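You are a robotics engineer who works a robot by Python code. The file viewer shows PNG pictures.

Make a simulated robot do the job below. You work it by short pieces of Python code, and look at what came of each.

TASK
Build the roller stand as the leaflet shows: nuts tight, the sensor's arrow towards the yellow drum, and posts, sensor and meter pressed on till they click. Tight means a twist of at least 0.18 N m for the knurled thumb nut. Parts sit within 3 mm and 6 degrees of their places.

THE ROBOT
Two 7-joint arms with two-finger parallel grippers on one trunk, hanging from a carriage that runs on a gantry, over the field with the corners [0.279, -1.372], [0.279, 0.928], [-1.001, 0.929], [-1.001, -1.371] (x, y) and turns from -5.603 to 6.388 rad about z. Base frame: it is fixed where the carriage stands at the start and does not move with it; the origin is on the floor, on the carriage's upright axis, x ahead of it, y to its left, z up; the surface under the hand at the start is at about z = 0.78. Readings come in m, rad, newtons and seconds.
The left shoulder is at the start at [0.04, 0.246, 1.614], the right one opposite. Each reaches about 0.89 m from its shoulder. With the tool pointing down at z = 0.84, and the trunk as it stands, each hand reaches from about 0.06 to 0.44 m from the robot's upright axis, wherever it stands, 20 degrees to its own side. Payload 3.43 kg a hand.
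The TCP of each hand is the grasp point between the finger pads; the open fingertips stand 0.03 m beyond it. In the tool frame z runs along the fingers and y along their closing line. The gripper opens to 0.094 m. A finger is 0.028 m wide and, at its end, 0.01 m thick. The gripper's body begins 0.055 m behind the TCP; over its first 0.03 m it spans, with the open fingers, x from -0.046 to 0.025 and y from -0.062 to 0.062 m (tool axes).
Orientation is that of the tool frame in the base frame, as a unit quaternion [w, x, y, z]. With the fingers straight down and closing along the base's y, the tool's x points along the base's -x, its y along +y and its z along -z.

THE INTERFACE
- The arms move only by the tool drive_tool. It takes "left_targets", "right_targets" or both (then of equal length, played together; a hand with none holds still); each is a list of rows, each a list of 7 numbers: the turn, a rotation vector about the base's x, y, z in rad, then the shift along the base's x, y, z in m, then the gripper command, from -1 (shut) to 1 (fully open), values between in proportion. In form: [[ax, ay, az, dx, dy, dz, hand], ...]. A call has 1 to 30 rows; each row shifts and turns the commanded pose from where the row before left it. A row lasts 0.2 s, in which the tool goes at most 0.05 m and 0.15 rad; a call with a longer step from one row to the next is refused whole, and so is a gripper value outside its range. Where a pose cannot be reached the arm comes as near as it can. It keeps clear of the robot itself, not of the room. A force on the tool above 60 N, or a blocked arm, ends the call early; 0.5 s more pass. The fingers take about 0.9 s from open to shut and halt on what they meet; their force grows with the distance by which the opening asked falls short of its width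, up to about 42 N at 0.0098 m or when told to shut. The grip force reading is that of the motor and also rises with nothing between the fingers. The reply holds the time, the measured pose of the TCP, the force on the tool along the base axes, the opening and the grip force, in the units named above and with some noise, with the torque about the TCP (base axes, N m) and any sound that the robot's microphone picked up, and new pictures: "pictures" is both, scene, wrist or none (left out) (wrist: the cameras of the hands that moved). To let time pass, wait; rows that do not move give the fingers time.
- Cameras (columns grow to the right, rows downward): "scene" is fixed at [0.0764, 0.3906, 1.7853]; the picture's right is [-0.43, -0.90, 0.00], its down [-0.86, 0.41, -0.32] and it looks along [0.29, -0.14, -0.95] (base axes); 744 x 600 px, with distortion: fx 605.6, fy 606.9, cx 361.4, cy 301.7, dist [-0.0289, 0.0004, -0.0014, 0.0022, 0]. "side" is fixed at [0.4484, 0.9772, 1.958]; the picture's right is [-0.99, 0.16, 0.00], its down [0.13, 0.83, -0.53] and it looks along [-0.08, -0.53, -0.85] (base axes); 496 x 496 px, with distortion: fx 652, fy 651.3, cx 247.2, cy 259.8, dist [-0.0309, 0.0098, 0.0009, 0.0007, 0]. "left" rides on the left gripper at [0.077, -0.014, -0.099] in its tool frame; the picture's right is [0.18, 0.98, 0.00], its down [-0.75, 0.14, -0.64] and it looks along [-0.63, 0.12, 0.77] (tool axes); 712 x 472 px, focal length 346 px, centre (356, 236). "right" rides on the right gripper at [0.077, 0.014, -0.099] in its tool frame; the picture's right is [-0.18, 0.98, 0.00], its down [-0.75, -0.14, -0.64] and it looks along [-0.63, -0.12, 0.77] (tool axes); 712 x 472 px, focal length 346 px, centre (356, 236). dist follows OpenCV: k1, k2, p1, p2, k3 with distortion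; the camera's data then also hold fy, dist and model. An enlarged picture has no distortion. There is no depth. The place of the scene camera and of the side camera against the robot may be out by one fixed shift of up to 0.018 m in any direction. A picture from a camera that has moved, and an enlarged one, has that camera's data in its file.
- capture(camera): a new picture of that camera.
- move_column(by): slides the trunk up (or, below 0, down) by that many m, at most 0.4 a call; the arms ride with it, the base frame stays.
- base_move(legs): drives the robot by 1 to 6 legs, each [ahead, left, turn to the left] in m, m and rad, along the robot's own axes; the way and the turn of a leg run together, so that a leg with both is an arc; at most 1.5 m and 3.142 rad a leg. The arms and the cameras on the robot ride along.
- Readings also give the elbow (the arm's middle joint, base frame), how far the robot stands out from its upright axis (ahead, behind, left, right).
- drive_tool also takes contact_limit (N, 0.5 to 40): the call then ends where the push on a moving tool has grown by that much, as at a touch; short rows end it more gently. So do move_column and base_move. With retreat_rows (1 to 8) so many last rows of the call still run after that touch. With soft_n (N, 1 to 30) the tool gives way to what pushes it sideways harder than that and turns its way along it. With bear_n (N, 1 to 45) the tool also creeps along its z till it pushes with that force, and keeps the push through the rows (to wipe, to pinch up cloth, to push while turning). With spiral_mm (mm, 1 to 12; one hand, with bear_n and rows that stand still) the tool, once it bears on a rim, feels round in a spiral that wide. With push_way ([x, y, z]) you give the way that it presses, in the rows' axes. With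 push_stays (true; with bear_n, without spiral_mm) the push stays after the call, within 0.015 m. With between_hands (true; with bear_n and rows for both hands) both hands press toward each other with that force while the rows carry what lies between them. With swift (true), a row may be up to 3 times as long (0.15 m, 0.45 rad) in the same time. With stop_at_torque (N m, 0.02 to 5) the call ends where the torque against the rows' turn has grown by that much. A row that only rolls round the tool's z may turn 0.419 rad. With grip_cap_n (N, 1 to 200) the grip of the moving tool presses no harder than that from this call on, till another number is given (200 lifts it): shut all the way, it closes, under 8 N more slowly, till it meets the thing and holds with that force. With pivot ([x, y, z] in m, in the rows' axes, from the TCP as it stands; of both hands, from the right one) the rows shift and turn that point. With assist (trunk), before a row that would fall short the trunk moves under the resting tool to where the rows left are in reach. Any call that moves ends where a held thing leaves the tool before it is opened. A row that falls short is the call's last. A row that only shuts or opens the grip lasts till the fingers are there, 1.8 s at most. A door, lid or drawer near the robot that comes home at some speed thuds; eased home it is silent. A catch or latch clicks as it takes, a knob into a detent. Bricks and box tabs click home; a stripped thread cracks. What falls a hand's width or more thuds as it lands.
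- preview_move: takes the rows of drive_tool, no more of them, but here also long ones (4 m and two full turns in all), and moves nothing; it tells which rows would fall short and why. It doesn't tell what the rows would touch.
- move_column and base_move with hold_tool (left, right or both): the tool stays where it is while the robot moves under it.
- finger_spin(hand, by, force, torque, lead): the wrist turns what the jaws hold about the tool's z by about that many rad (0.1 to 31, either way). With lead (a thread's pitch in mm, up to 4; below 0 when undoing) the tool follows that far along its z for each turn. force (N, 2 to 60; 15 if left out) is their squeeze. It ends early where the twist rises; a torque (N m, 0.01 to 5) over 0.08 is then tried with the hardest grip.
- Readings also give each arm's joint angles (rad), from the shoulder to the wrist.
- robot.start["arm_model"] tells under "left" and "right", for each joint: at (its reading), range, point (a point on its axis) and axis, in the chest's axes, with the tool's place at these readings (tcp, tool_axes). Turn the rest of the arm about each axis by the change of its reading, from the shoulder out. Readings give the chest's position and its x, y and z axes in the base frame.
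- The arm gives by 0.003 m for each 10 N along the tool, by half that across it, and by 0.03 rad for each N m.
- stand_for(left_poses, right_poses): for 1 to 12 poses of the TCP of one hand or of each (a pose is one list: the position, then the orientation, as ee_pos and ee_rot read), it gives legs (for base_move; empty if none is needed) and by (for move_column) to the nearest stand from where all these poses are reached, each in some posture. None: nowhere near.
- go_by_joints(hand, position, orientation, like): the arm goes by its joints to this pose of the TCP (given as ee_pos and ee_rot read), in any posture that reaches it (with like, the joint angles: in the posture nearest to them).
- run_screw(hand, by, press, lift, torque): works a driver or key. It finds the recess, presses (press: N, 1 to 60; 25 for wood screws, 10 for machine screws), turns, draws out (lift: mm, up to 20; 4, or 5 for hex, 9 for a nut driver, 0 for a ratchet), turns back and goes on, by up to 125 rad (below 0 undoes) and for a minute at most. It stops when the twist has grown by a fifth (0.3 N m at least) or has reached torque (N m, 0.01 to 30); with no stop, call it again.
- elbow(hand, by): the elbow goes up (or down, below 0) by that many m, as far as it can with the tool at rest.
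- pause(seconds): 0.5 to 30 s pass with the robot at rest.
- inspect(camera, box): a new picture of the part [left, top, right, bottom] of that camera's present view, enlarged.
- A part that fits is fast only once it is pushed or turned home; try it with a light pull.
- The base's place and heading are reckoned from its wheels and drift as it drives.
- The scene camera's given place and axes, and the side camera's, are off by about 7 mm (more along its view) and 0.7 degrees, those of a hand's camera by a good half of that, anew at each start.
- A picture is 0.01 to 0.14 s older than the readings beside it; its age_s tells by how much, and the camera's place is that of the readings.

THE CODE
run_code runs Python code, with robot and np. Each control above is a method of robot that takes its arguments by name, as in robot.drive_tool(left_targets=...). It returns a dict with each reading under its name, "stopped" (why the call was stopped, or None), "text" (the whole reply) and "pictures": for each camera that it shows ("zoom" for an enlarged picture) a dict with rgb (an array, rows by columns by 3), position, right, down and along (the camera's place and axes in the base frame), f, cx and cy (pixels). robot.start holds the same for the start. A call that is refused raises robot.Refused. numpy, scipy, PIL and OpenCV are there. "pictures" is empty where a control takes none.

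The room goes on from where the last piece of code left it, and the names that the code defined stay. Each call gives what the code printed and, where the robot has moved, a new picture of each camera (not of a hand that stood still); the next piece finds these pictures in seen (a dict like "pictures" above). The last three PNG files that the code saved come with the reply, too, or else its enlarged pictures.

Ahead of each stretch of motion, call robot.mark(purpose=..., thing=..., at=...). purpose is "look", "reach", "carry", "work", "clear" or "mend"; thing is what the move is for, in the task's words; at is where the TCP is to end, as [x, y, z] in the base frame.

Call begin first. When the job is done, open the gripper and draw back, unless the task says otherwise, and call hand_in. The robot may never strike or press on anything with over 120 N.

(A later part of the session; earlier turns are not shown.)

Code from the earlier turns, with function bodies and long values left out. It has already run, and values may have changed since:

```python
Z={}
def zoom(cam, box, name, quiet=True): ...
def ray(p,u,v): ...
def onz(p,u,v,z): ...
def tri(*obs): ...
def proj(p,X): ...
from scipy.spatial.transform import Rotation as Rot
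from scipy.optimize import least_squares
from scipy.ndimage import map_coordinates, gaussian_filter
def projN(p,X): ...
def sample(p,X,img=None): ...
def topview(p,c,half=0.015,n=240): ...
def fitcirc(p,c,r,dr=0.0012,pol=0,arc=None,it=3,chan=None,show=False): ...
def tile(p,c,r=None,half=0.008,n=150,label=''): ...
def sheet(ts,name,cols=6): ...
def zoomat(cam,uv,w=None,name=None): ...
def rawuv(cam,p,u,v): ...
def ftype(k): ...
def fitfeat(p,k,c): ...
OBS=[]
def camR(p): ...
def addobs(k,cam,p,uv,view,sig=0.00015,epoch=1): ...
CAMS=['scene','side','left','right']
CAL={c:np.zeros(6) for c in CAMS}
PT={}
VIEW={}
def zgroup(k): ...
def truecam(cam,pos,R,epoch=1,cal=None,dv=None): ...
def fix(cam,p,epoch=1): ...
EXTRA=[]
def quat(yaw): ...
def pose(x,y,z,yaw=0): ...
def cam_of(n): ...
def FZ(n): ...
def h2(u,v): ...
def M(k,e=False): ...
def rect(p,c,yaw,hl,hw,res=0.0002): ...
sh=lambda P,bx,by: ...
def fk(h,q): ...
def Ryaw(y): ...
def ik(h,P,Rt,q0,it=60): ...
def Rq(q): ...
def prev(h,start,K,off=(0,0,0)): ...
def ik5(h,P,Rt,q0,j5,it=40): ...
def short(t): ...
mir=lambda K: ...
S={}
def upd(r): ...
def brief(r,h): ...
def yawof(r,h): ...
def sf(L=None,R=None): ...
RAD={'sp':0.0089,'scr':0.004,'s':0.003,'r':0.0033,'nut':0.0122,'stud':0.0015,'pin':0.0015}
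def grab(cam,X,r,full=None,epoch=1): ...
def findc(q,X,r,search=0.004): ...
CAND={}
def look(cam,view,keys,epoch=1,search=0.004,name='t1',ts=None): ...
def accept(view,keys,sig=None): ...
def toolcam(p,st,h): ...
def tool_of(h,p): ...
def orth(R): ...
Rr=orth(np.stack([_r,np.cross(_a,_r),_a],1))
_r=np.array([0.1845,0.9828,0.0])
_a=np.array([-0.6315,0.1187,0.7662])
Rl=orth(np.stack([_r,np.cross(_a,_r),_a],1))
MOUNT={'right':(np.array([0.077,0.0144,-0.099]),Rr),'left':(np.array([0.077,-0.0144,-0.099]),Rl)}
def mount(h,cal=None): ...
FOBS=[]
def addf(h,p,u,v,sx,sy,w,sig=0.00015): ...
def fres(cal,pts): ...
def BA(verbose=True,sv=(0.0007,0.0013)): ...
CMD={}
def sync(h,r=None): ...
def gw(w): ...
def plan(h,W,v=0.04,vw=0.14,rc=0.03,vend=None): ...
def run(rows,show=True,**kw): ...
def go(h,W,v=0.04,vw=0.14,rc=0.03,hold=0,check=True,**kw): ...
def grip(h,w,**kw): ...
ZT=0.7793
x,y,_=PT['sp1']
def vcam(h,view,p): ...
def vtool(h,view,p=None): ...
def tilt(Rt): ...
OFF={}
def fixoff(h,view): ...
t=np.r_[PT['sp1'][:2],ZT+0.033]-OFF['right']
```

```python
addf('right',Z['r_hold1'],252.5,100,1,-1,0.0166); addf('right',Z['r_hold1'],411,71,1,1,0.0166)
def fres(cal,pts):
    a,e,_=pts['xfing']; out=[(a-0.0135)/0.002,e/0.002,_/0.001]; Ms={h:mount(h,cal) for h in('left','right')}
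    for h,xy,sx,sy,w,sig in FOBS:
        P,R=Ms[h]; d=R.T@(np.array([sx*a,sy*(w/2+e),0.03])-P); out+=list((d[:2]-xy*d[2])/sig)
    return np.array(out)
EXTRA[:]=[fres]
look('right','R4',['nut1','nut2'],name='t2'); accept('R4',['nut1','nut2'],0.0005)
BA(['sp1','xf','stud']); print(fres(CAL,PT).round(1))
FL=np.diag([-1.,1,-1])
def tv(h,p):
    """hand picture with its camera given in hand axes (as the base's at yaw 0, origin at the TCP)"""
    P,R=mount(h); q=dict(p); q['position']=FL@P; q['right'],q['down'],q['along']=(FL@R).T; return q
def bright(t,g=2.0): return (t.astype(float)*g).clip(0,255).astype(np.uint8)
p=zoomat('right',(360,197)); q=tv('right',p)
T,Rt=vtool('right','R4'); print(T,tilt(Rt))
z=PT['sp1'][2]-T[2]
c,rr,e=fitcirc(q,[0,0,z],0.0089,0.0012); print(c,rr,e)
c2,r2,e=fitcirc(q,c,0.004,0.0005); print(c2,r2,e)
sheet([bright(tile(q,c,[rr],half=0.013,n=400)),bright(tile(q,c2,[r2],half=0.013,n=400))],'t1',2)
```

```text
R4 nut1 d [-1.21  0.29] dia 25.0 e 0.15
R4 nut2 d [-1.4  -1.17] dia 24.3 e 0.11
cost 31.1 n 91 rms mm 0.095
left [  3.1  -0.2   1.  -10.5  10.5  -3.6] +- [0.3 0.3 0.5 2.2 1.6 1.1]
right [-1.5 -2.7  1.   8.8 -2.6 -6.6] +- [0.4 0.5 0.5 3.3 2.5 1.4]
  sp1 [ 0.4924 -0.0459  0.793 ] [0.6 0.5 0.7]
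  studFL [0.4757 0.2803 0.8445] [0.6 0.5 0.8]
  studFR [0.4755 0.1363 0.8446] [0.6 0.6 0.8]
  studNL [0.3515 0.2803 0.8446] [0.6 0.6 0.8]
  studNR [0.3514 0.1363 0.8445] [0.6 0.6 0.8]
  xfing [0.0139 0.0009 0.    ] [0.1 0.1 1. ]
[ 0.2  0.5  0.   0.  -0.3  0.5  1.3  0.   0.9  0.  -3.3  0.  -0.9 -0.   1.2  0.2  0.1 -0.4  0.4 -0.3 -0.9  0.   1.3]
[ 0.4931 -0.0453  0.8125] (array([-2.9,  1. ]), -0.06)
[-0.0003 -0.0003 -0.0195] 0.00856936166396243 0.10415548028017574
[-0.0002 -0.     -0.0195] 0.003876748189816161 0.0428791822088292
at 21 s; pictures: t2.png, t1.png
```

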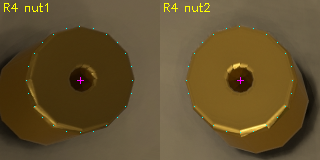

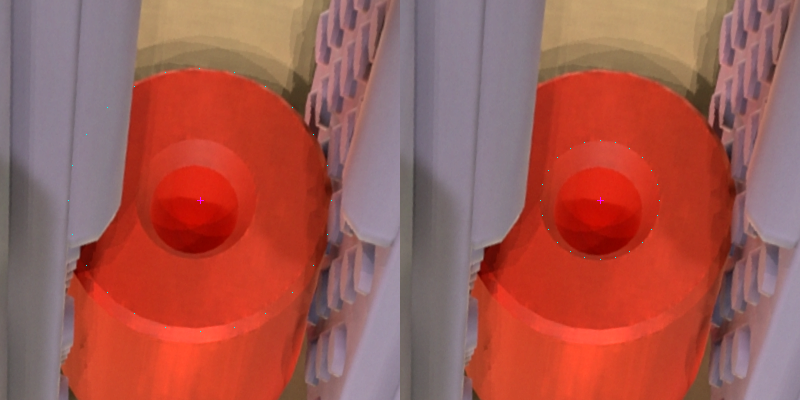

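```python
ZT=0.780; HELD=c2.copy()
fixoff('right','R4')
x,y,_=PT['studFR']-OFF['right']; p0=CMD['right']['p']
robot.mark(purpose='carry',thing='spacer',at=[x,y,0.8265])
r=go('right',[(p0[0],p0[1],0.90),(x,y,0.90)])
look('right','R5',['studFR','studFL','scrFR','scrFL','nut2','sp2','pinF'],search=0.002)
```

```text
true tcp [ 0.4931 -0.0453  0.8125] tilt mrad, yaw [-2.9  1. ] -0.06 off mm [ 0.57 -0.35 -0.43]
right pos [0.4756 0.1363 0.8994] yaw -0.11 w 0.0166 gF 20.3 F [0.5, 0.5, 0.3]  M [0.03, 0.01, 0.0] stop None t 23.6
   >> right joints allow a turn about the tool's z of: [3.665, -4.712]
R5 studFR d [-0.1  -1.55] dia 3.5 e 0.13
R5 studFL d [-0.76 -1.15] dia 3.0 e 0.02
R5 scrFR d [-0.71 -1.58] dia 8.3 e 0.07
R5 scrFL d [-0.89 -1.38] dia 8.4 e 0.07
R5 nut2 d [-0.71 -1.81] dia 24.6 e 0.15
R5 sp2 d [-0.82 -1.74] dia 17.9 e 0.02
at 24 s; pictures: scene, right, side, t1.png
```

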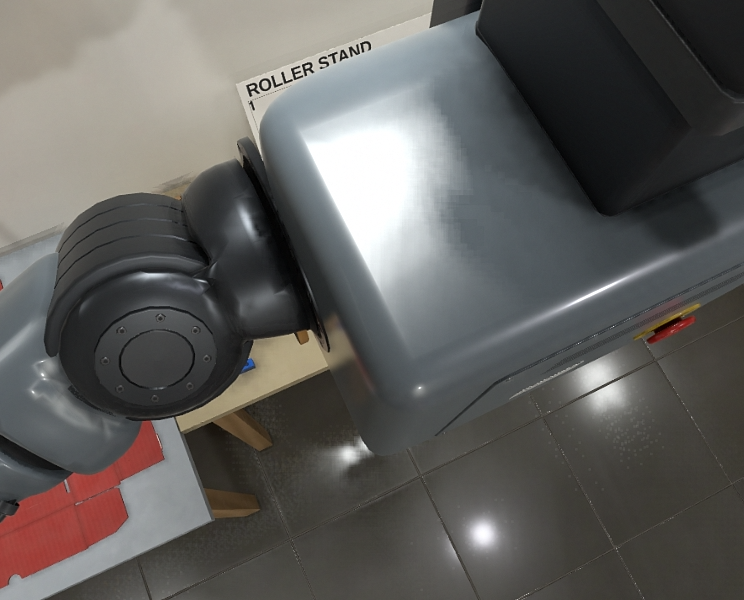

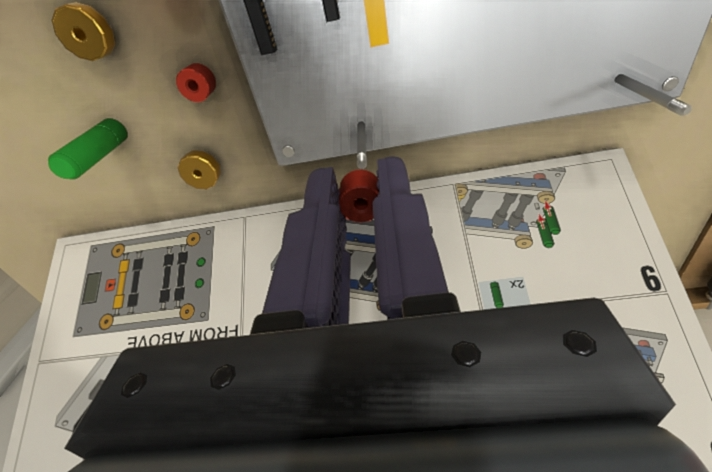

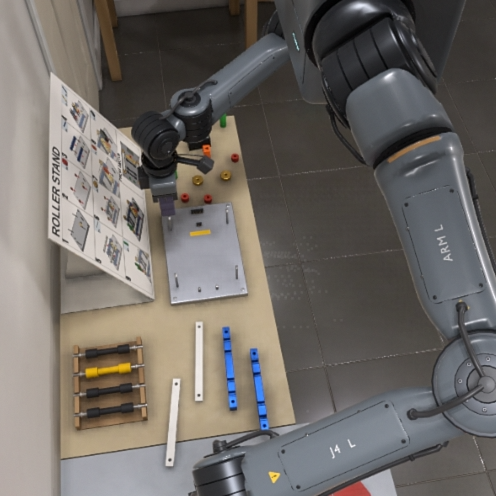

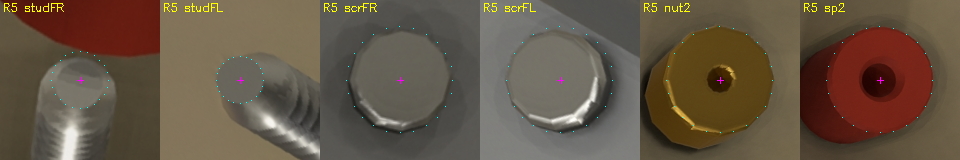

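```python
def findfix(q,X,r,search=0.001,px=0.00003):
    half=r+search+0.0005; n=int(2*half/px)|1; t=topview(q,X,half,n).astype(float); px=2*half/(n-1)
    s=max(1,0.00007/px); t=gaussian_filter(t,(s,s,0)); gy,gx=np.gradient(t,axis=(0,1))
    m=int(search/px); a=np.arange(-m,m+1); A,B=np.meshgrid(a,a,indexing='ij'); sc=0
    for t_ in np.linspace(0,2*np.pi,90,endpoint=False):
        i=np.round((n-1)/2+A+np.sin(t_)*r/px).astype(int); j=np.round((n-1)/2+B+np.cos(t_)*r/px).astype(int)
        rad=np.linalg.norm(gy[i,j]*np.sin(t_)+gx[i,j]*np.cos(t_),axis=-1); tan=np.linalg.norm(gy[i,j]*np.cos(t_)-gx[i,j]*np.sin(t_),axis=-1)
        sc=sc+np.sqrt(np.minimum(np.maximum(rad-tan,0),3.0))
    i,j=np.unravel_index(gaussian_filter(sc,1).argmax(),sc.shape)
    return np.array(X)+np.array([-a[i]*px,-a[j]*px,0])
def look(cam,view,keys,epoch=1,search=0.003,name='t1',ts=None):
    full=robot.capture(camera=cam)['pictures'][cam]; own=ts is None; ts=[] if own else ts; ds=[]
    for k in sorted(keys,key=lambda k:ftype(k) in('stud','pin')):
        t=ftype(k); X=PT[k]; p=grab(cam,X,RAD[t],full,epoch)
        if p is None: continue
        q=fix(cam,p,epoch)
        if t in('stud','pin'):
            c=findfix(q,X+(np.median(ds,axis=0) if ds else 0),0.0015,0.0009 if ds else 0.002); r=0.0015; e=0
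        else:
            c=findc(q,X,RAD[t],search); c,r,e=fitfeat(q,k,c)
            if e<0.15: ds.append(c-X)
        CAND[view,k]=(cam,p,proj(q,c),epoch,c,q)
        print(view,k,'d',((c-X)[:2]*1e3).round(2),'dia %.1f e %.2f'%(r*2e3,e))
        ts.append(tile(q,c,r,half=max(r*1.5,0.004),n=160,label=view+' '+k))
    if own and ts: sheet(ts,name,min(6,len(ts)))
    return ts
ts=look('right','R5',['studFR','studFL','scrFR','scrFL','nut2','sp2'],search=0.003)
accept('R5',['studFR','studFL','scrFR','scrFL','sp2']); accept('R5',['nut2'],0.0005)
BA(['stud','sp'])
def held(h,r,c0,dr=0.0005):
    q0=fix(h,robot.capture(camera=h)['pictures'][h]); q0=tv(h,q0); p=zoomat(h,proj(q0,c0)); q=tv(h,p)
    c,rr,e=fitcirc(q,findfix(q,c0,r,0.0015,0.00005),r,dr); print('held',c*1e3,'dia %.2f e %.2f'%(rr*2e3,e)); return c,bright(tile(q,c,[rr],half=0.011,n=160,label='held'),1.6)
HELD,t=held('right',0.0039,HELD); sheet(ts+[t],'t1',7)
def W(h,view,c):
    T,Rt=vtool(h,view); return T+Rt@FL@c
fixoff('right','R5')
b=W('right','R5',HELD+[0,0,-0.013]); print('hole bottom',b,'to stud mm',(PT['studFR']-b)*1e3)
```

```text
R5 scrFR d [-0.71 -1.59] dia 8.3 e 0.08
R5 scrFL d [-0.92 -1.35] dia 8.3 e 0.08
R5 nut2 d [-0.7  -1.81] dia 24.6 e 0.14
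R5 sp2 d [-0.82 -1.74] dia 17.9 e 0.02
R5 studFR d [-0.28 -1.54] dia 3.0 e 0.00
R5 studFL d [-0.76 -1.12] dia 3.0 e 0.00
cost 34.0 n 97 rms mm 0.098
left [  3.1  -0.2   1.  -10.5  10.4  -3.7] +- [0.3 0.3 0.5 2.1 1.5 1.1]
right [-1.6 -2.9  1.   7.4 -2.1 -6.4] +- [0.3 0.4 0.5 2.9 2.  1.2]
  sp1 [ 0.4922 -0.0462  0.7932] [0.5 0.4 0.7]
  sp2 [0.4363 0.0468 0.7932] [0.5 0.4 0.7]
  sp3 [0.3854 0.0579 0.7932] [0.5 0.4 0.7]
  sp4 [ 0.3066 -0.055   0.7932] [0.5 0.5 0.7]
  studFL [0.4755 0.28   0.8447] [0.5 0.5 0.6]
  studFR [0.4754 0.136  0.8448] [0.5 0.4 0.7]
  studNL [0.3513 0.2799 0.8448] [0.5 0.5 0.6]
  studNR [0.3512 0.1359 0.8447] [0.5 0.5 0.7]
held [ -0.0484  -0.1791 -19.5149] dia 7.49 e 0.08
true tcp [0.4751 0.1353 0.8996] tilt mrad, yaw [-4.1  2.1] -0.14 off mm [ 0.01 -1.29 -0.42]
hole bottom [0.4749 0.1352 0.8671] to stud mm [  0.5303   0.7329 -22.295 ]
at 24 s; pictures: t1.png
```

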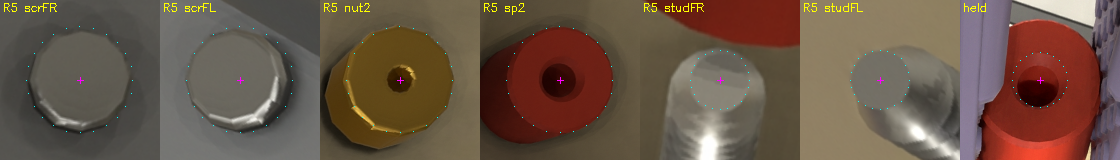

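```python
ZP=0.794
d=PT['studFR']-b; p0=CMD['right']['p'].copy(); x,y=p0[0]+d[0],p0[1]+d[1]+0.0000
zs=p0[2]+(ZP-b[2])
r=go('right',[(x,y,p0[2]-0.012),(x,y,zs)],v=0.02,rc=0.004,contact_limit=8)
print(zs)
```

```text
right pos [0.4754 0.1357 0.8271] yaw -0.00 w 0.0166 gF 20.5 F [-0.2, 0.0, -0.1]  M [-0.02, 0.04, 0.01] stop None t 26.9
   >> right joints allow a turn about the tool's z of: [1.571, -6.109]
0.8269377192007166
at 27 s; pictures: scene, right, side
```

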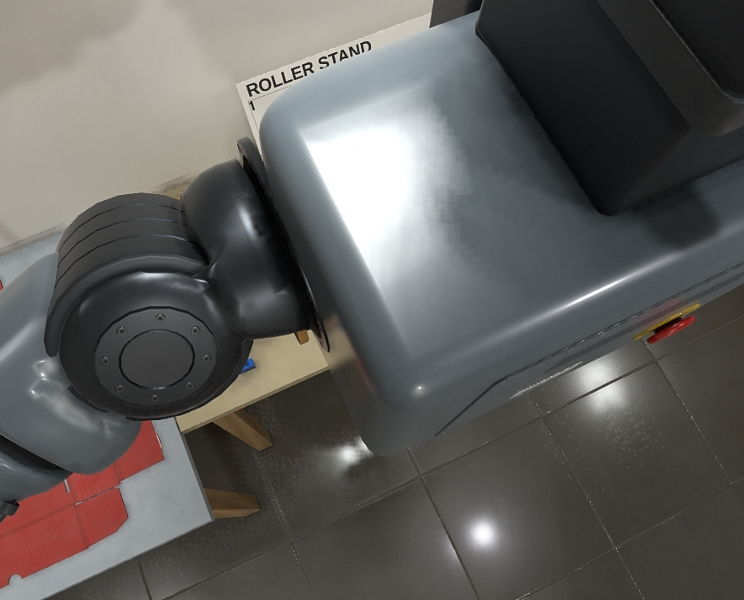

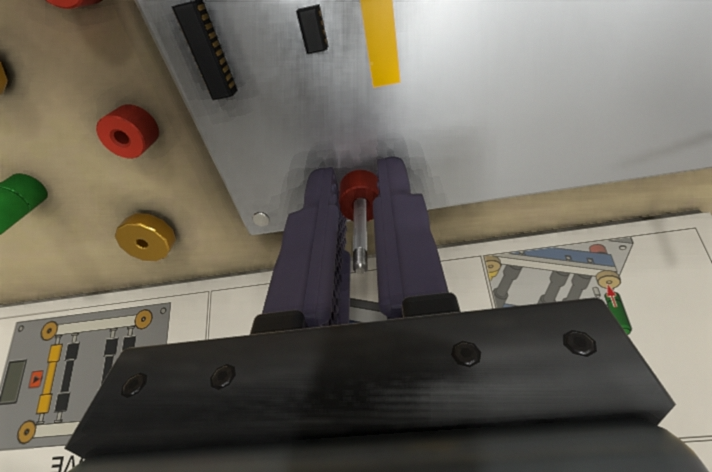

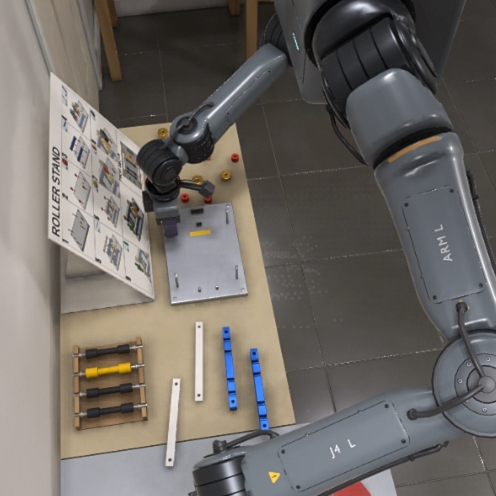

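```python
look('right','R6',['scrFR','sp2','nut2'],name='t2'); accept('R6',['scrFR','sp2']); accept('R6',['nut2'],0.0005)
zoomat('right',(260,52),180,'r6_hdr')
robot.mark(purpose='clear',thing='spacer',at=[x,y,0.888])
r=grip('right',0.031)
x2,y2,_=PT['sp2']-OFF['right']
robot.mark(purpose='reach',thing='spacer',at=[x2,y2,0.813])
r=go('right',[(x,y,0.893),(x2,y2,0.885),(x2,y2,0.84)],rc=0.015)
look('right','R7',['sp2','nut2','nut3','scrFR','studFR'])
```

```text
R6 scrFR d [0.13 1.89] dia 8.4 e 0.12
R6 sp2 d [0.4  2.21] dia 17.7 e 0.02
R6 nut2 d [-0.11  2.37] dia 24.5 e 0.15
right pos [0.4754 0.1358 0.8271] yaw -0.00 w 0.0316 gF 0.0 F [0.3, 0.1, 0.8] [-0.02, -0.15, -0.2] M [-0.01, -0.01, -0.02] stop None t 27.7
   >> right joints allow a turn about the tool's z of: [1.571, -6.109]
right pos [0.4366 0.0475 0.841 ] yaw -0.00 w 0.0316 gF 0.0 F [-0.4, -0.2, 0.6]  M [0.04, 0.02, 0.02] stop None t 29.6
   >> right joints allow a turn about the tool's z of: [1.745, -5.934]
R7 sp2 d [-3.07 -2.79] dia 18.0 e 0.21
R7 nut2 d [-1.65  0.15] dia 24.3 e 0.17
R7 nut3 d [-0.82 -0.33] dia 24.4 e 0.14
R7 scrFR d [2.07 2.23] dia 8.2 e 0.26
R7 studFR d [-1.7  -1.09] dia 3.0 e 0.00
at 30 s; pictures: scene, right, side, t2.png, r6_hdr.png, t1.png
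```

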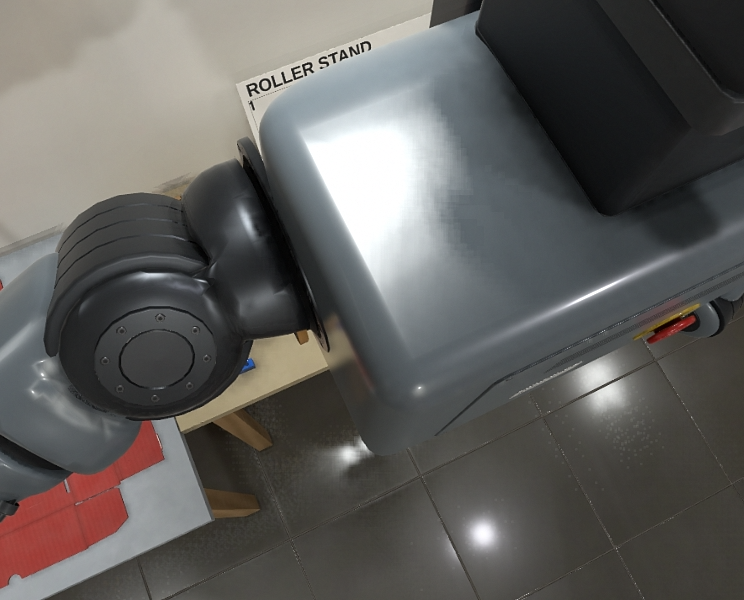

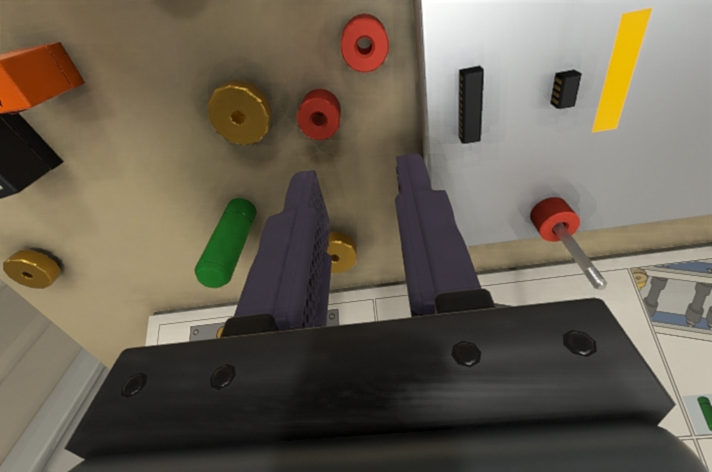

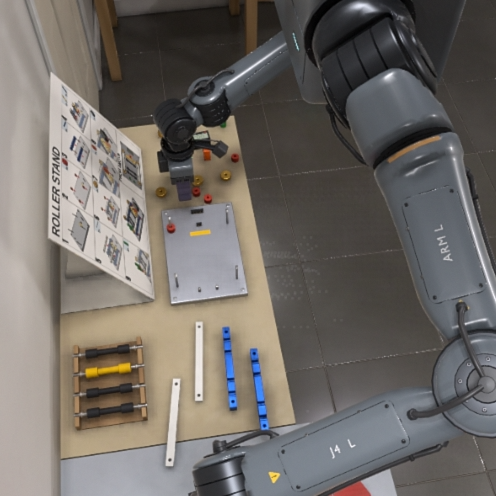

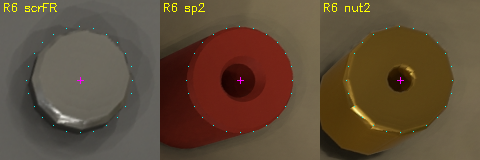

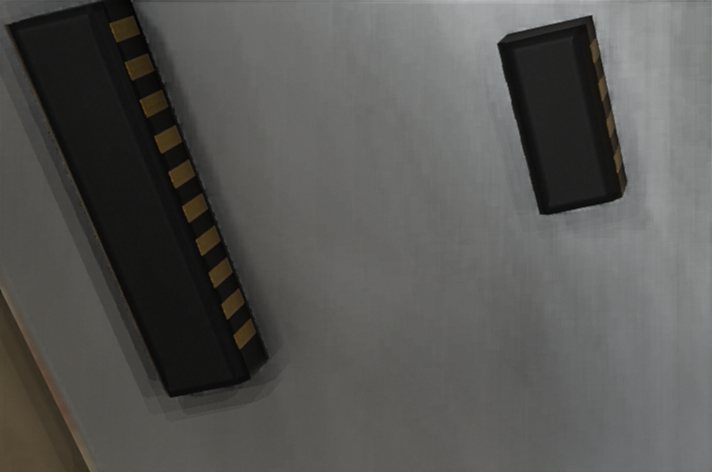

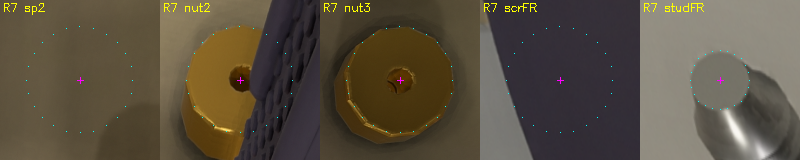

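```python
full=robot.capture(camera='right')['pictures']['right']
PT['sp2@b']=onz(fix('right',full),319,118,0.7932); print(PT['sp2@b'],PT['sp2'])
ts=look('right','R7',['sp2@b','sp3','nut3','nut1','studFR'])
zoom('side',[140,100,255,215],'si_parts2')
zoom('side',[60,190,300,480],'si_left2')
```

```text
[0.4073 0.0341 0.7932] [0.4363 0.0468 0.7932]
R7 sp2@b d [ 0.69 -0.42] dia 17.8 e 0.02
R7 sp3 d [-1.01 -0.54] dia 17.8 e 0.02
R7 nut3 d [-0.81 -0.31] dia 24.4 e 0.14
R7 nut1 d [-1.63  0.3 ] dia 24.6 e 0.16
R7 studFR d [-1.68 -1.09] dia 3.0 e 0.00
at 30 s; pictures: t1.png, si_parts2.png, si_left2.png
```

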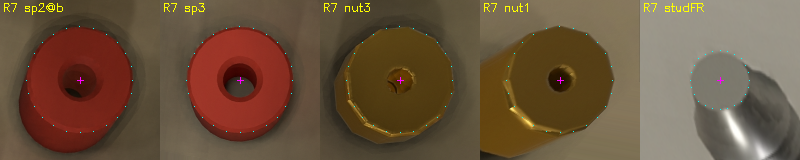

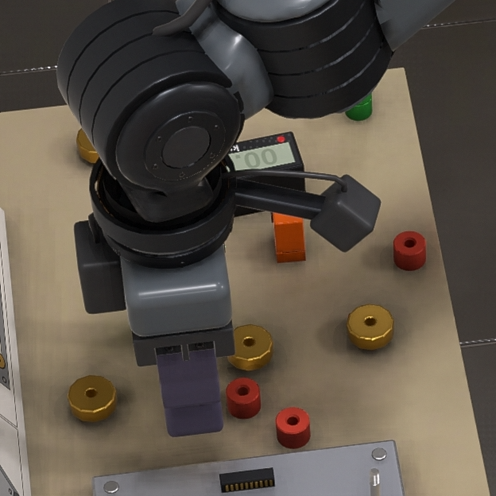

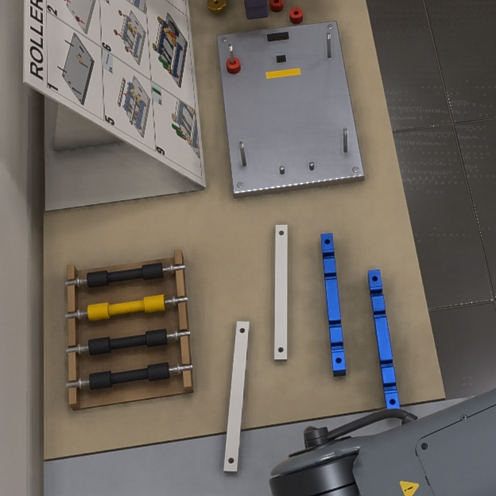

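```python
accept('R7',['sp2@b','sp3','studFR']); accept('R7',['nut3','nut1'],0.0005)
p=zoomat('side',(196,192)); q=fix('side',p); c,rr,e=fitfeat(q,'sp',findc(q,PT['sp2@b'],0.0089)); addobs('sp2@b','side',p,proj(q,c),'side1',0.00015)
BA(['sp'])
x,y,_=PT['sp2@b']-OFF['right']
robot.mark(purpose='reach',thing='spacer',at=[x,y,0.813])
r=go('right',[(x,y,0.838,100,0.029)])
ts=look('right','R8',['sp2@b','sp3','nut3','studFR','studNR','scrNR','scrFR','studFL','studNL'])
```

```text
cost 38.2 n 106 rms mm 0.094
left [  3.   -0.2   1.  -10.2  10.8  -3.6] +- [0.3 0.3 0.5 2.1 1.5 1.1]
right [-1.6 -2.9  1.   7.6 -2.2 -6.4] +- [0.3 0.4 0.5 2.7 1.7 1.1]
  sp1 [ 0.4923 -0.0461  0.7928] [0.5 0.4 0.6]
  sp2 [0.4363 0.047  0.7928] [0.4 0.4 0.6]
  sp2@b [0.4091 0.0342 0.7929] [0.4 0.4 0.7]
  sp3 [0.3854 0.058  0.7928] [0.4 0.4 0.6]
  sp4 [ 0.3066 -0.0549  0.7928] [0.5 0.5 0.6]
right pos [0.4097 0.036  0.8384] yaw 100.14 w 0.0286 gF 0.1 F [0.2, 0.1, 0.4]  M [-0.04, -0.03, 0.0] stop None t 33.0
   >> right joints allow a turn about the tool's z of: [3.491, -4.189]
R8 sp2@b d [ 1.85 -1.34] dia 17.9 e 0.02
R8 sp3 d [ 2.65 -1.36] dia 16.6 e 0.23
R8 nut3 d [ 2.   -1.37] dia 24.7 e 0.15
R8 scrNR d [ 1.75 -0.77] dia 6.8 e 0.05
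R8 scrFR d [ 2.05 -0.58] dia 7.0 e 0.10
R8 studFR d [ 1.25 -0.43] dia 3.0 e 0.00
R8 studNR d [ 2.18 -0.01] dia 3.0 e 0.00
at 33 s; pictures: scene, right, side, t1.png
```

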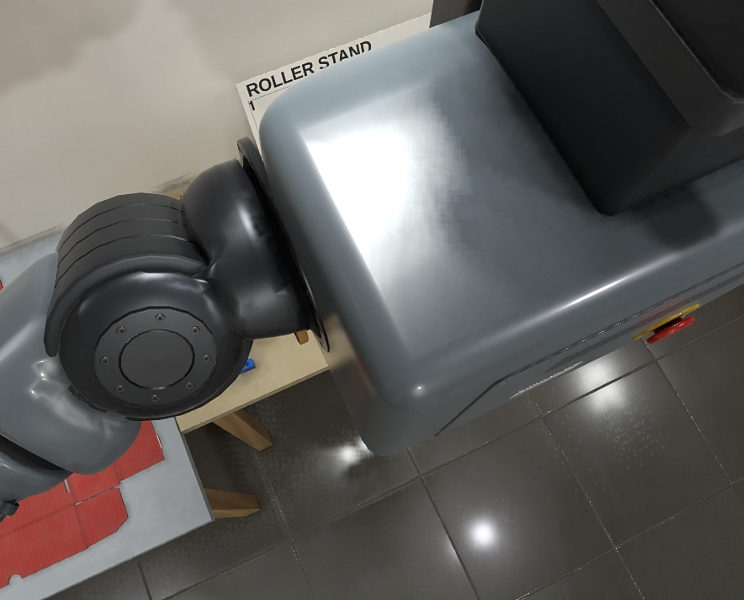

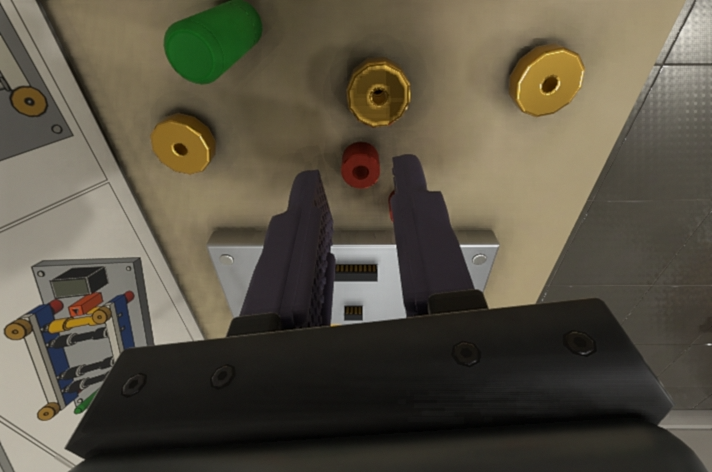

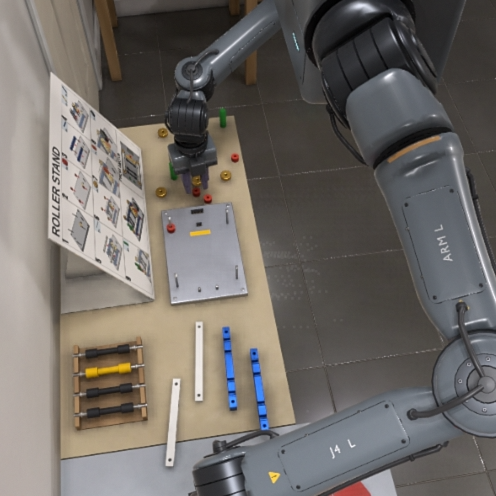

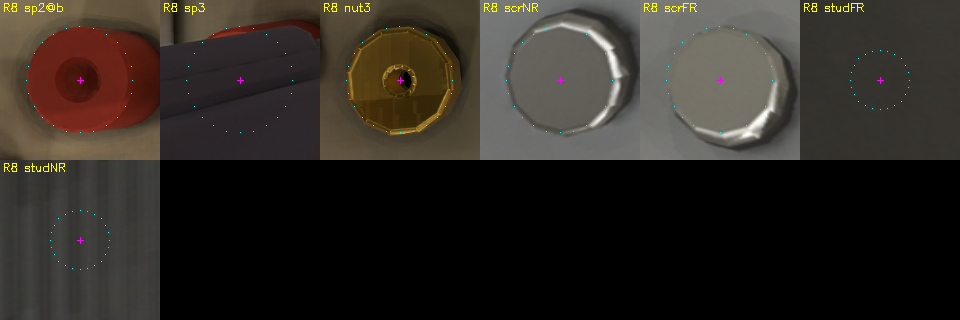

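```python
def topfix(view,k):
    cam,p,uv,ep,c,q=CAND[view,k]; X=onz(q,*uv,c[2]+0.0007); X[2]=c[2]; CAND[view,k]=(cam,p,proj(q,X),ep,X,q)
topfix('R8','scrNR'); topfix('R8','scrFR')
look('right','R8',['nut2','nut4'],name='t2')
accept('R8',['sp2@b','scrNR','scrFR']); accept('R8',['nut2','nut3','nut4'],0.0005)
BA(['sp2@b','stud'])
T,Rt=fixoff('right','R8')
t=np.r_[PT['sp2@b'][:2],ZT+0.033]-OFF['right']
r=go('right',[(t[0],t[1],t[2]+0.012),t],v=0.02,rc=0.005)
r=grip('right',-1)
HELD,tl=held('right',0.0039,np.array([0,0,-0.020]))
x,y,_=PT['studFL']-OFF['right']
if 0.015<r['right_width']<0.019:
    robot.mark(purpose='carry',thing='spacer',at=[x,y,0.827])
    r=go('right',[(t[0],t[1],0.895),(x-0.02,y-0.05,0.90),(x,y,0.90)])
    ts=look('right','R9',['studFL','studFR','studNL','scrFL','scrNL','pinF','pinN'],name='t1')
    HELD,tl2=held('right',0.0039,HELD); sheet(ts+[tl,tl2],'t1',5)
```

```text
R8 nut2 d [ 1.81 -1.22] dia 24.4 e 0.13
R8 nut4 d [ 2.12 -0.64] dia 23.8 e 0.17
cost 41.6 n 112 rms mm 0.097
left [  3.   -0.2   1.4 -10.2  11.1  -3.8] +- [0.3 0.3 0.5 2.1 1.5 1.1]
right [-1.6 -3.1  1.5  6.9 -1.8 -6.4] +- [0.2 0.4 0.5 2.5 1.6 1.1]
  sp2@b [0.4097 0.034  0.7922] [0.4 0.3 0.5]
  studFL [0.476  0.2801 0.8439] [0.4 0.4 0.5]
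  studFR [0.476 0.136 0.844] [0.4 0.3 0.5]
  studNL [0.3517 0.28   0.844 ] [0.4 0.4 0.6]
  studNR [0.3517 0.1359 0.8439] [0.4 0.4 0.6]
true tcp [0.4096 0.0356 0.8371] tilt mrad, yaw [-0.1 -1.6] 100.1 off mm [ 0.55  0.05 -0.87]
right pos [0.4098 0.0341 0.8126] yaw 99.98 w 0.0286 gF 0.0 F [0.4, 0.9, -0.2]  M [-0.02, 0.0, 0.01] stop None t 33.8
   >> right joints allow a turn about the tool's z of: [2.967, -4.014]
right pos [0.4098 0.0341 0.8125] yaw 99.98 w 0.0169 gF 19.6 F [-0.7, -0.6, 0.0] [-0.02, -0.13, -0.07] M [-0.01, 0.01, -0.01] stop None t 35.1
   >> right joints allow a turn about the tool's z of: [2.967, -4.014]
held [  0.99    -0.1073 -20.    ] dia 7.77 e 0.02
right pos [0.4762 0.2795 0.9007] yaw 99.98 w 0.0169 gF 20.5 F [0.7, 0.3, -0.5]  M [-0.01, -0.01, 0.0] stop None t 37.6
   >> right joints allow a turn about the tool's z of: [3.316, -4.712]
R9 scrFL d [-0.41 -0.34] dia 8.0 e 0.08
R9 scrNL d [ 0.62 -0.63] dia 8.1 e 0.08
R9 studFL d [-0.38 -0.37] dia 3.0 e 0.00
R9 studNL d [ 0.68 -0.58] dia 3.0 e 0.00
R9 pinF d [ 0.41 -0.31] dia 3.0 e 0.00
R9 pinN d [ 0.5  -0.82] dia 3.0 e 0.00
held [  1.064   -0.1198 -20.    ] dia 7.75 e 0.02
at 38 s; pictures: scene, right, side, t2.png, t1.png
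```

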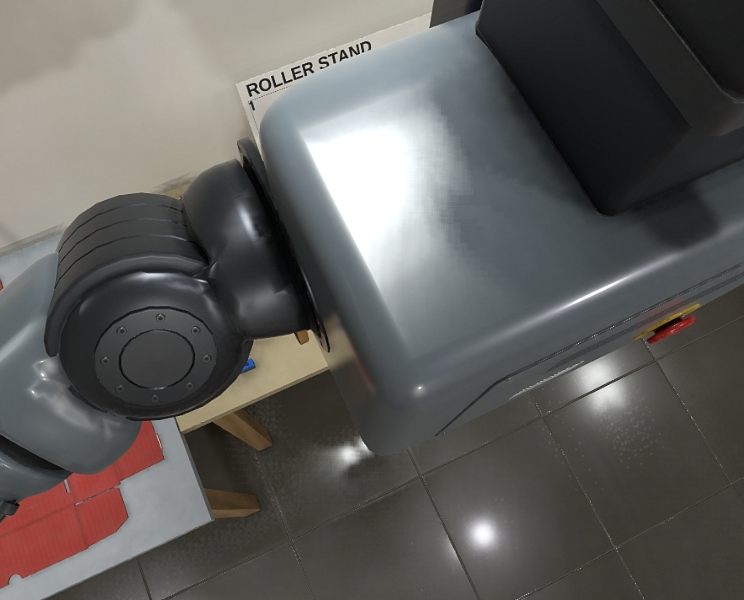

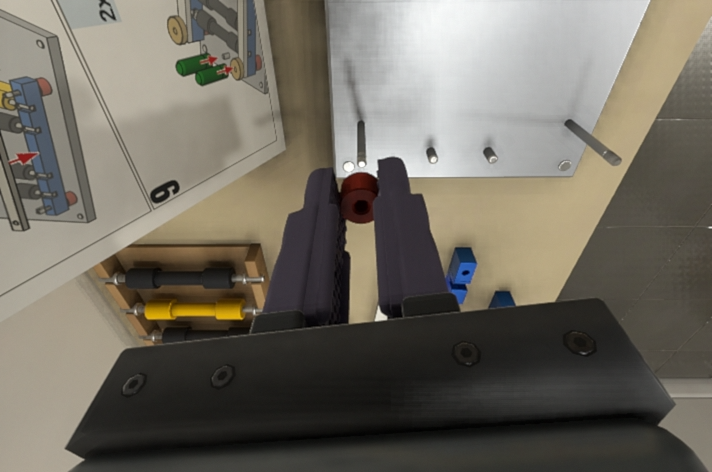

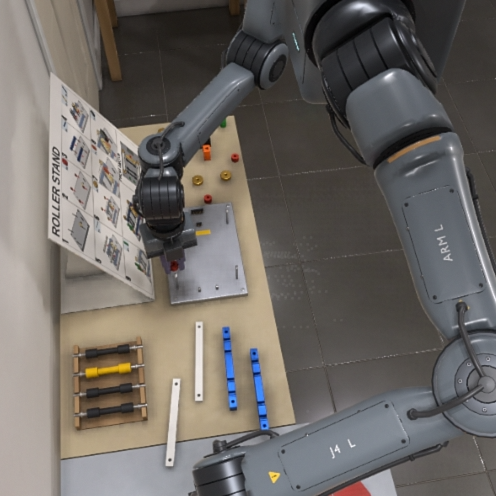

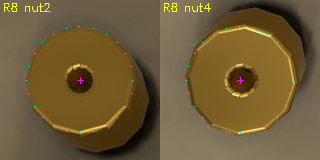

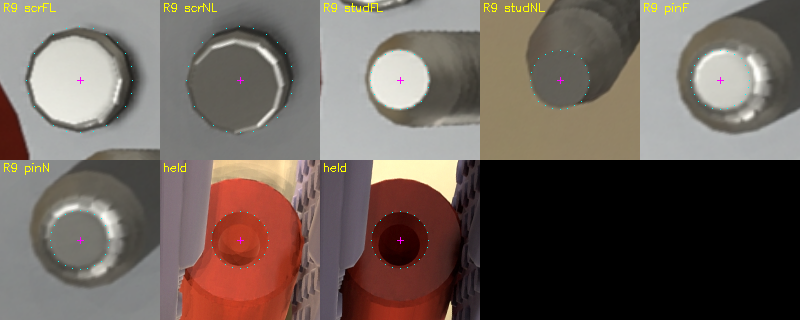

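```python
accept('R9',['studFL','studNL','scrFL','scrNL','pinF','pinN']); BA(['stud','pin'])
fixoff('right','R9'); top=W('right','R9',HELD); print('top by hand cam',top)
p=zoomat('side',(174,268),name='si_t'); q=fix('side',p); c,rr,e=fitcirc(q,findc(q,top,0.0089),0.0089,0.0008); print(c,rr,e)
T,Rt=vtool('right','R9'); P,_=mount('right'); o=T+Rt@P
qq=dict(position=o,along=(top-o)/np.linalg.norm(top-o),right=np.zeros(3),down=np.zeros(3),cx=0,cy=0,f=1)
X,er=tri((qq,0,0),(q,*proj(q,c))); print('stereo',X,er,'in hand',FL@Rt.T@(X-T)*1e3)
sheet([tile(q,c,[rr],half=0.015,n=300)],'t1',1)
```

```text
cost 44.7 n 118 rms mm 0.099
left [ 3.  -0.2  1.4 -9.9 11.3 -3.7] +- [0.3 0.3 0.4 2.  1.5 1.1]
right [-1.7 -3.1  1.4  6.8 -1.4 -6.3] +- [0.2 0.3 0.4 2.2 1.5 1. ]
  pinF [0.4315 0.2982 0.8048] [0.4 0.4 0.5]
  pinN [0.3955 0.2982 0.8047] [0.4 0.4 0.5]
  studFL [0.4758 0.2802 0.8439] [0.4 0.3 0.5]
  studFR [0.4759 0.1361 0.8439] [0.4 0.3 0.5]
  studNL [0.3517 0.28   0.8439] [0.4 0.4 0.5]
  studNR [0.3517 0.1359 0.8439] [0.4 0.4 0.5]
true tcp [0.4764 0.2797 0.8998] tilt mrad, yaw [-1.1 -1.7] 100.08 off mm [ 0.91 -0.42 -0.19]
top by hand cam [0.4763 0.2808 0.8798]
[0.4764 0.2802 0.8798] 0.008696269486293488 0.308082586659179
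stereo [0.4763 0.2805 0.8802] [0.1, 0.1] in hand [  0.7577  -0.1485 -19.5701]
at 38 s; pictures: si_t.png, t1.png
```

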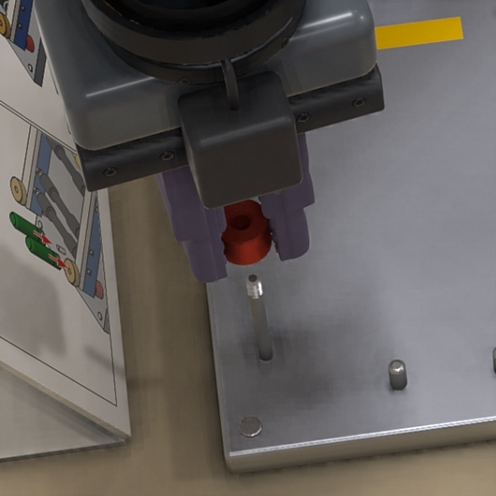

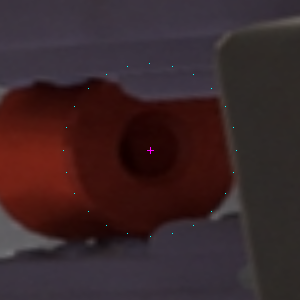

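```python
ZT=0.7795; ZP=0.7935
def lower_on(h,view,stud,hole,zseat,lim=8,**kw):
    b=W(h,view,hole); d=PT[stud]-b; p0=CMD[h]['p'].copy(); x,y=p0[0]+d[0],p0[1]+d[1]; print('correction mm',d[:2]*1e3)
    return go(h,[(x,y,p0[2]-0.012),(x,y,p0[2]+zseat-b[2])],v=0.02,rc=0.004,contact_limit=lim,**kw)
r=lower_on('right','R9','studFL',np.array([0.0008,-0.00012,-0.0326]),ZP)
if not r['stopped'] or r['right_ee_pos'][2]<0.829:
    x,y,_=CMD['right']['p']
    robot.mark(purpose='clear',thing='spacer',at=[x,y,0.888])
    r=grip('right',0.031)
    x2,y2,_=PT['sp3']-OFF['right']
    robot.mark(purpose='reach',thing='spacer',at=[x2,y2,0.813])
    r=go('right',[(x,y,0.895),(x2,y2,0.888,90),(x2,y2,0.838)],rc=0.015)
    ts=look('right','R10',['sp3','nut3','nut4','nut2','scrNR','scrFR'])
```

```text
correction mm [-0.4658 -0.3064]
right pos [0.4765 0.2793 0.8262] yaw 99.98 w 0.0169 gF 20.3 F [-0.5, -1.0, 2.3]  M [-0.01, -0.02, -0.01] stop None t 40.9
   >> right joints allow a turn about the tool's z of: [1.92, -4.538]
right pos [0.4765 0.2798 0.8248] yaw 99.98 w 0.0315 gF 0.0 F [-0.7, -0.2, 0.1] [-0.2, -0.12, 1.3] M [-0.01, -0.01, 0.01] stop None t 41.7
   >> right joints allow a turn about the tool's z of: [1.92, -4.538]
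right pos [0.3846 0.0589 0.839 ] yaw 90.16 w 0.0315 gF 0.1 F [0.2, 0.1, -0.6]  M [0.02, -0.03, 0.02] stop None t 44.5
   >> right joints allow a turn about the tool's z of: [3.491, -4.363]
R10 sp3 d [-0.05 -0.06] dia 18.0 e 0.02
R10 nut3 d [ 0.23 -0.96] dia 24.3 e 0.18
R10 nut2 d [ 0.04 -0.17] dia 24.5 e 0.11
R10 scrNR d [ 0.27 -0.09] dia 8.5 e 0.07
R10 scrFR d [-0.25 -0.34] dia 8.0 e 0.10
at 45 s; pictures: scene, right, side, t1.png
```

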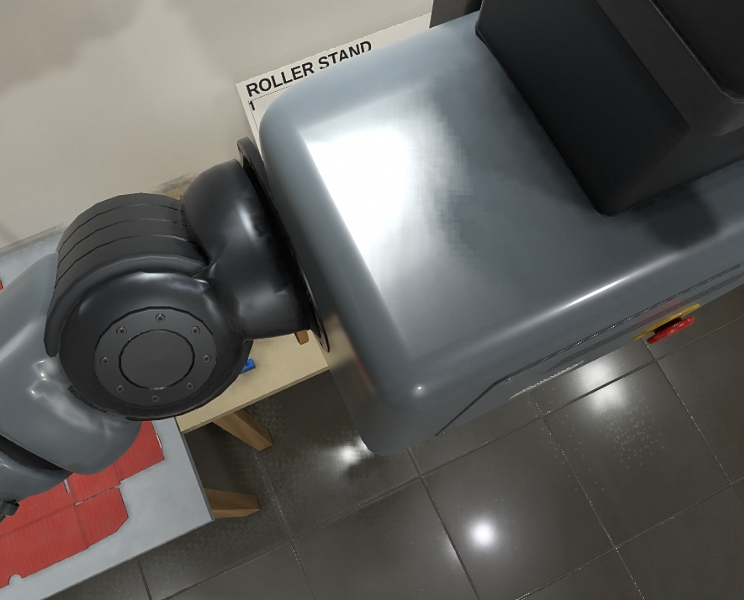

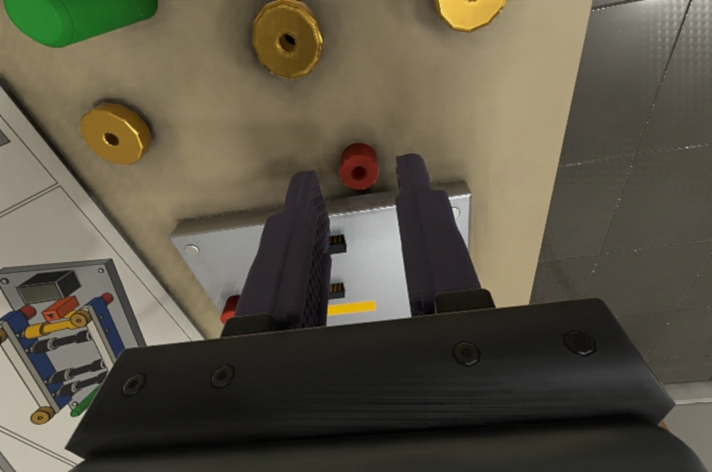

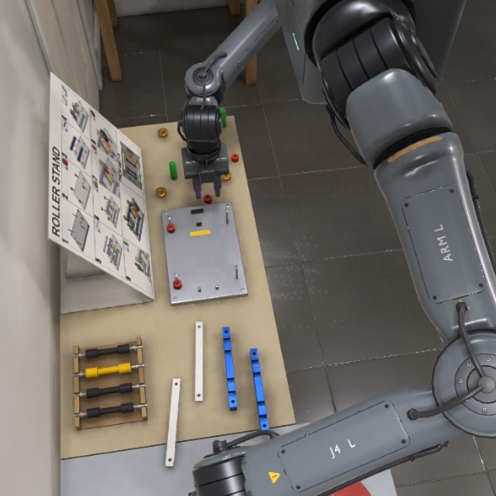

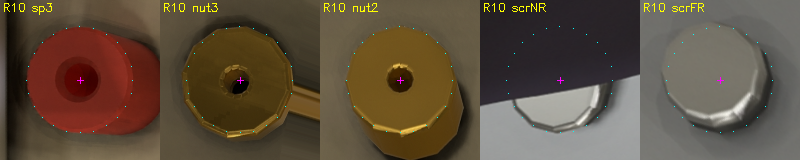

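```python
accept('R10',['sp3','scrFR']); accept('R10',['nut2','nut3'],0.0005); BA(['sp3'])
def pick_sp(key,view,stud,view2,keys,yaw2=None):
    global HELD
    fixoff('right',view)
    t=np.r_[PT[key][:2],ZT+0.0335]-OFF['right']
    r=go('right',[(t[0],t[1],t[2]+0.012),t],v=0.02,rc=0.005)
    r=grip('right',-1)
    x,y,_=PT[stud]-OFF['right']
    if 0.015<r['right_width']<0.019:
        robot.mark(purpose='carry',thing='spacer',at=[x,y,0.827])
        r=go('right',[(t[0],t[1],0.90),(x,y,0.90,yaw2)])
        ts=look('right',view2,keys,name='t1')
        HELD,tl2=held('right',0.0039,np.array([0,0,-0.0203])); sheet(ts+[tl2],'t1',5)
pick_sp('sp3','R10','studNL','R11',['studFL','studNL','scrFL','scrNL','pinF','pinN'])
```

```text
cost 46.1 n 122 rms mm 0.109
left [ 3.  -0.2  1.4 -9.8 11.2 -3.7] +- [0.3 0.3 0.4 2.  1.5 1.1]
right [-1.7 -3.1  1.5  6.8 -1.6 -6.4] +- [0.2 0.3 0.4 2.2 1.4 1. ]
  sp3 [0.3859 0.0578 0.7923] [0.3 0.3 0.5]
true tcp [0.3852 0.0584 0.838 ] tilt mrad, yaw [1.1 3.3] 90.12 off mm [0.18 0.27 0.04]
right pos [0.3868 0.0577 0.8127] yaw 90.16 w 0.0315 gF 0.0 F [-0.8, -0.6, 0.0]  M [0.02, 0.01, -0.01] stop None t 45.4
   >> right joints allow a turn about the tool's z of: [3.142, -4.363]
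right pos [0.387  0.0575 0.8124] yaw 90.16 w 0.0167 gF 21.0 F [-0.4, -0.4, -0.5] [0.01, 0.13, -0.18] M [-0.03, 0.01, 0.01] stop None t 47.1
   >> right joints allow a turn about the tool's z of: [3.142, -4.363]
right pos [0.3524 0.2806 0.8991] yaw 90.16 w 0.0165 gF 21.0 F [-0.1, -0.1, -0.7]  M [-0.04, 0.01, -0.02] stop None t 49.6
   >> right joints allow a turn about the tool's z of: [4.712, -3.84]
R11 scrFL d [-1.4  -0.75] dia 8.2 e 0.10
R11 scrNL d [-0.3   0.39] dia 7.1 e 0.22
R11 studFL d [-1.7  -0.69] dia 3.0 e 0.00
R11 studNL d [-0.58 -0.63] dia 3.0 e 0.00
R11 pinF d [-0.92 -0.78] dia 3.0 e 0.00
R11 pinN d [-0.73 -0.57] dia 3.0 e 0.00
held [  1.6979  -0.1482 -20.3   ] dia 7.83 e 0.02
at 50 s; pictures: scene, right, side, t1.png
```

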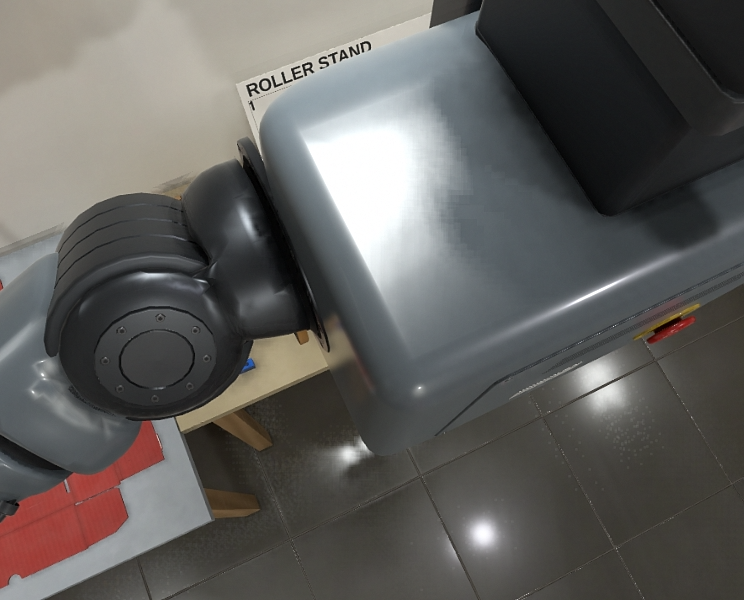

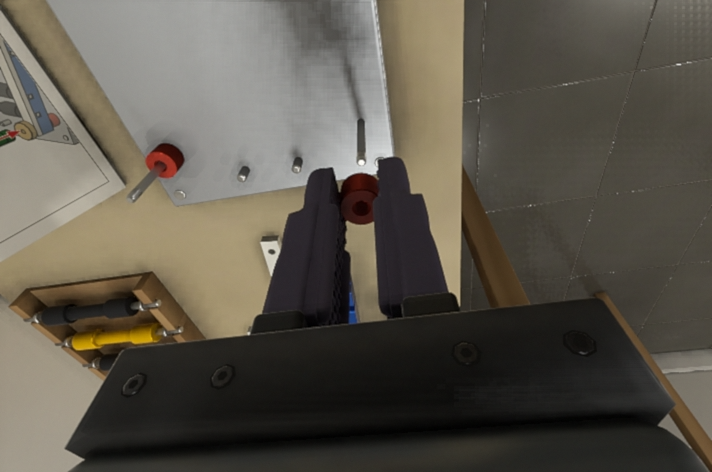

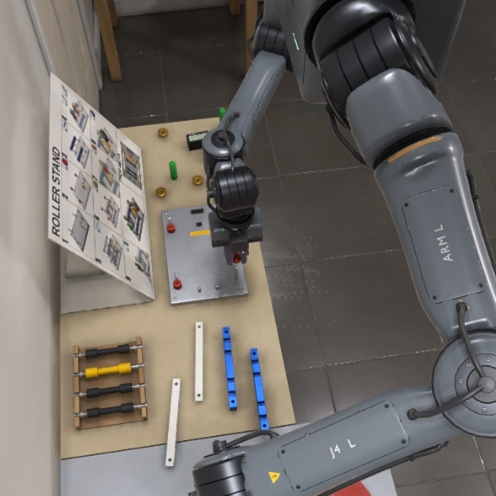

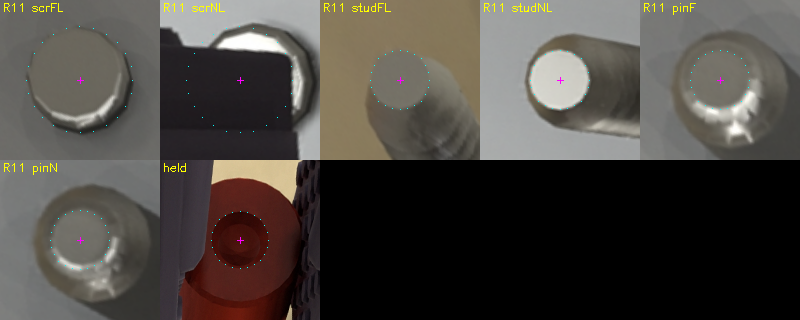

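```python
accept('R11',['studFL','studNL','scrFL','pinF','pinN']); BA(['studNL'])
def rescale(h,c,dia,true):
    P=FL@mount(h)[0]; return P+(c-P)*true/dia
fixoff('right','R11'); c1=rescale('right',HELD,7.83,7.75); print(c1*1e3)
top=W('right','R11',c1); q0=fix('side',robot.capture(camera='side')['pictures']['side'])
p=zoomat('side',proj(q0,top),name='si_t'); q=fix('side',p); c=findfix(q,top,0.0039,0.001,0.00005); print('side says',(c-top)*1e3)
sheet([bright(tile(q,top,[0.0039,0.0088],half=0.012,n=300))],'t1',1)
print((PT['studNL']-W('right','R11',c1+[0,0,-0.013]))*1e3)
```

```text
cost 48.0 n 127 rms mm 0.107
left [ 3.  -0.1  1.4 -9.6 11.3 -3.7] +- [0.3 0.3 0.4 2.  1.5 1.1]
right [-1.6 -3.1  1.4  6.6 -1.9 -6.7] +- [0.2 0.3 0.4 2.1 1.4 1. ]
  studNL [0.3516 0.28   0.8437] [0.3 0.3 0.5]
true tcp [0.352  0.2804 0.8992] tilt mrad, yaw [1.  1.4] 90.08 off mm [ 0.54  0.74 -0.84]
[  0.8761  -0.013  -19.1124]
side says [ 0.  -0.7  0. ]
[ -0.4499  -1.3675 -23.3068]
at 50 s; pictures: si_t.png, t1.png
```

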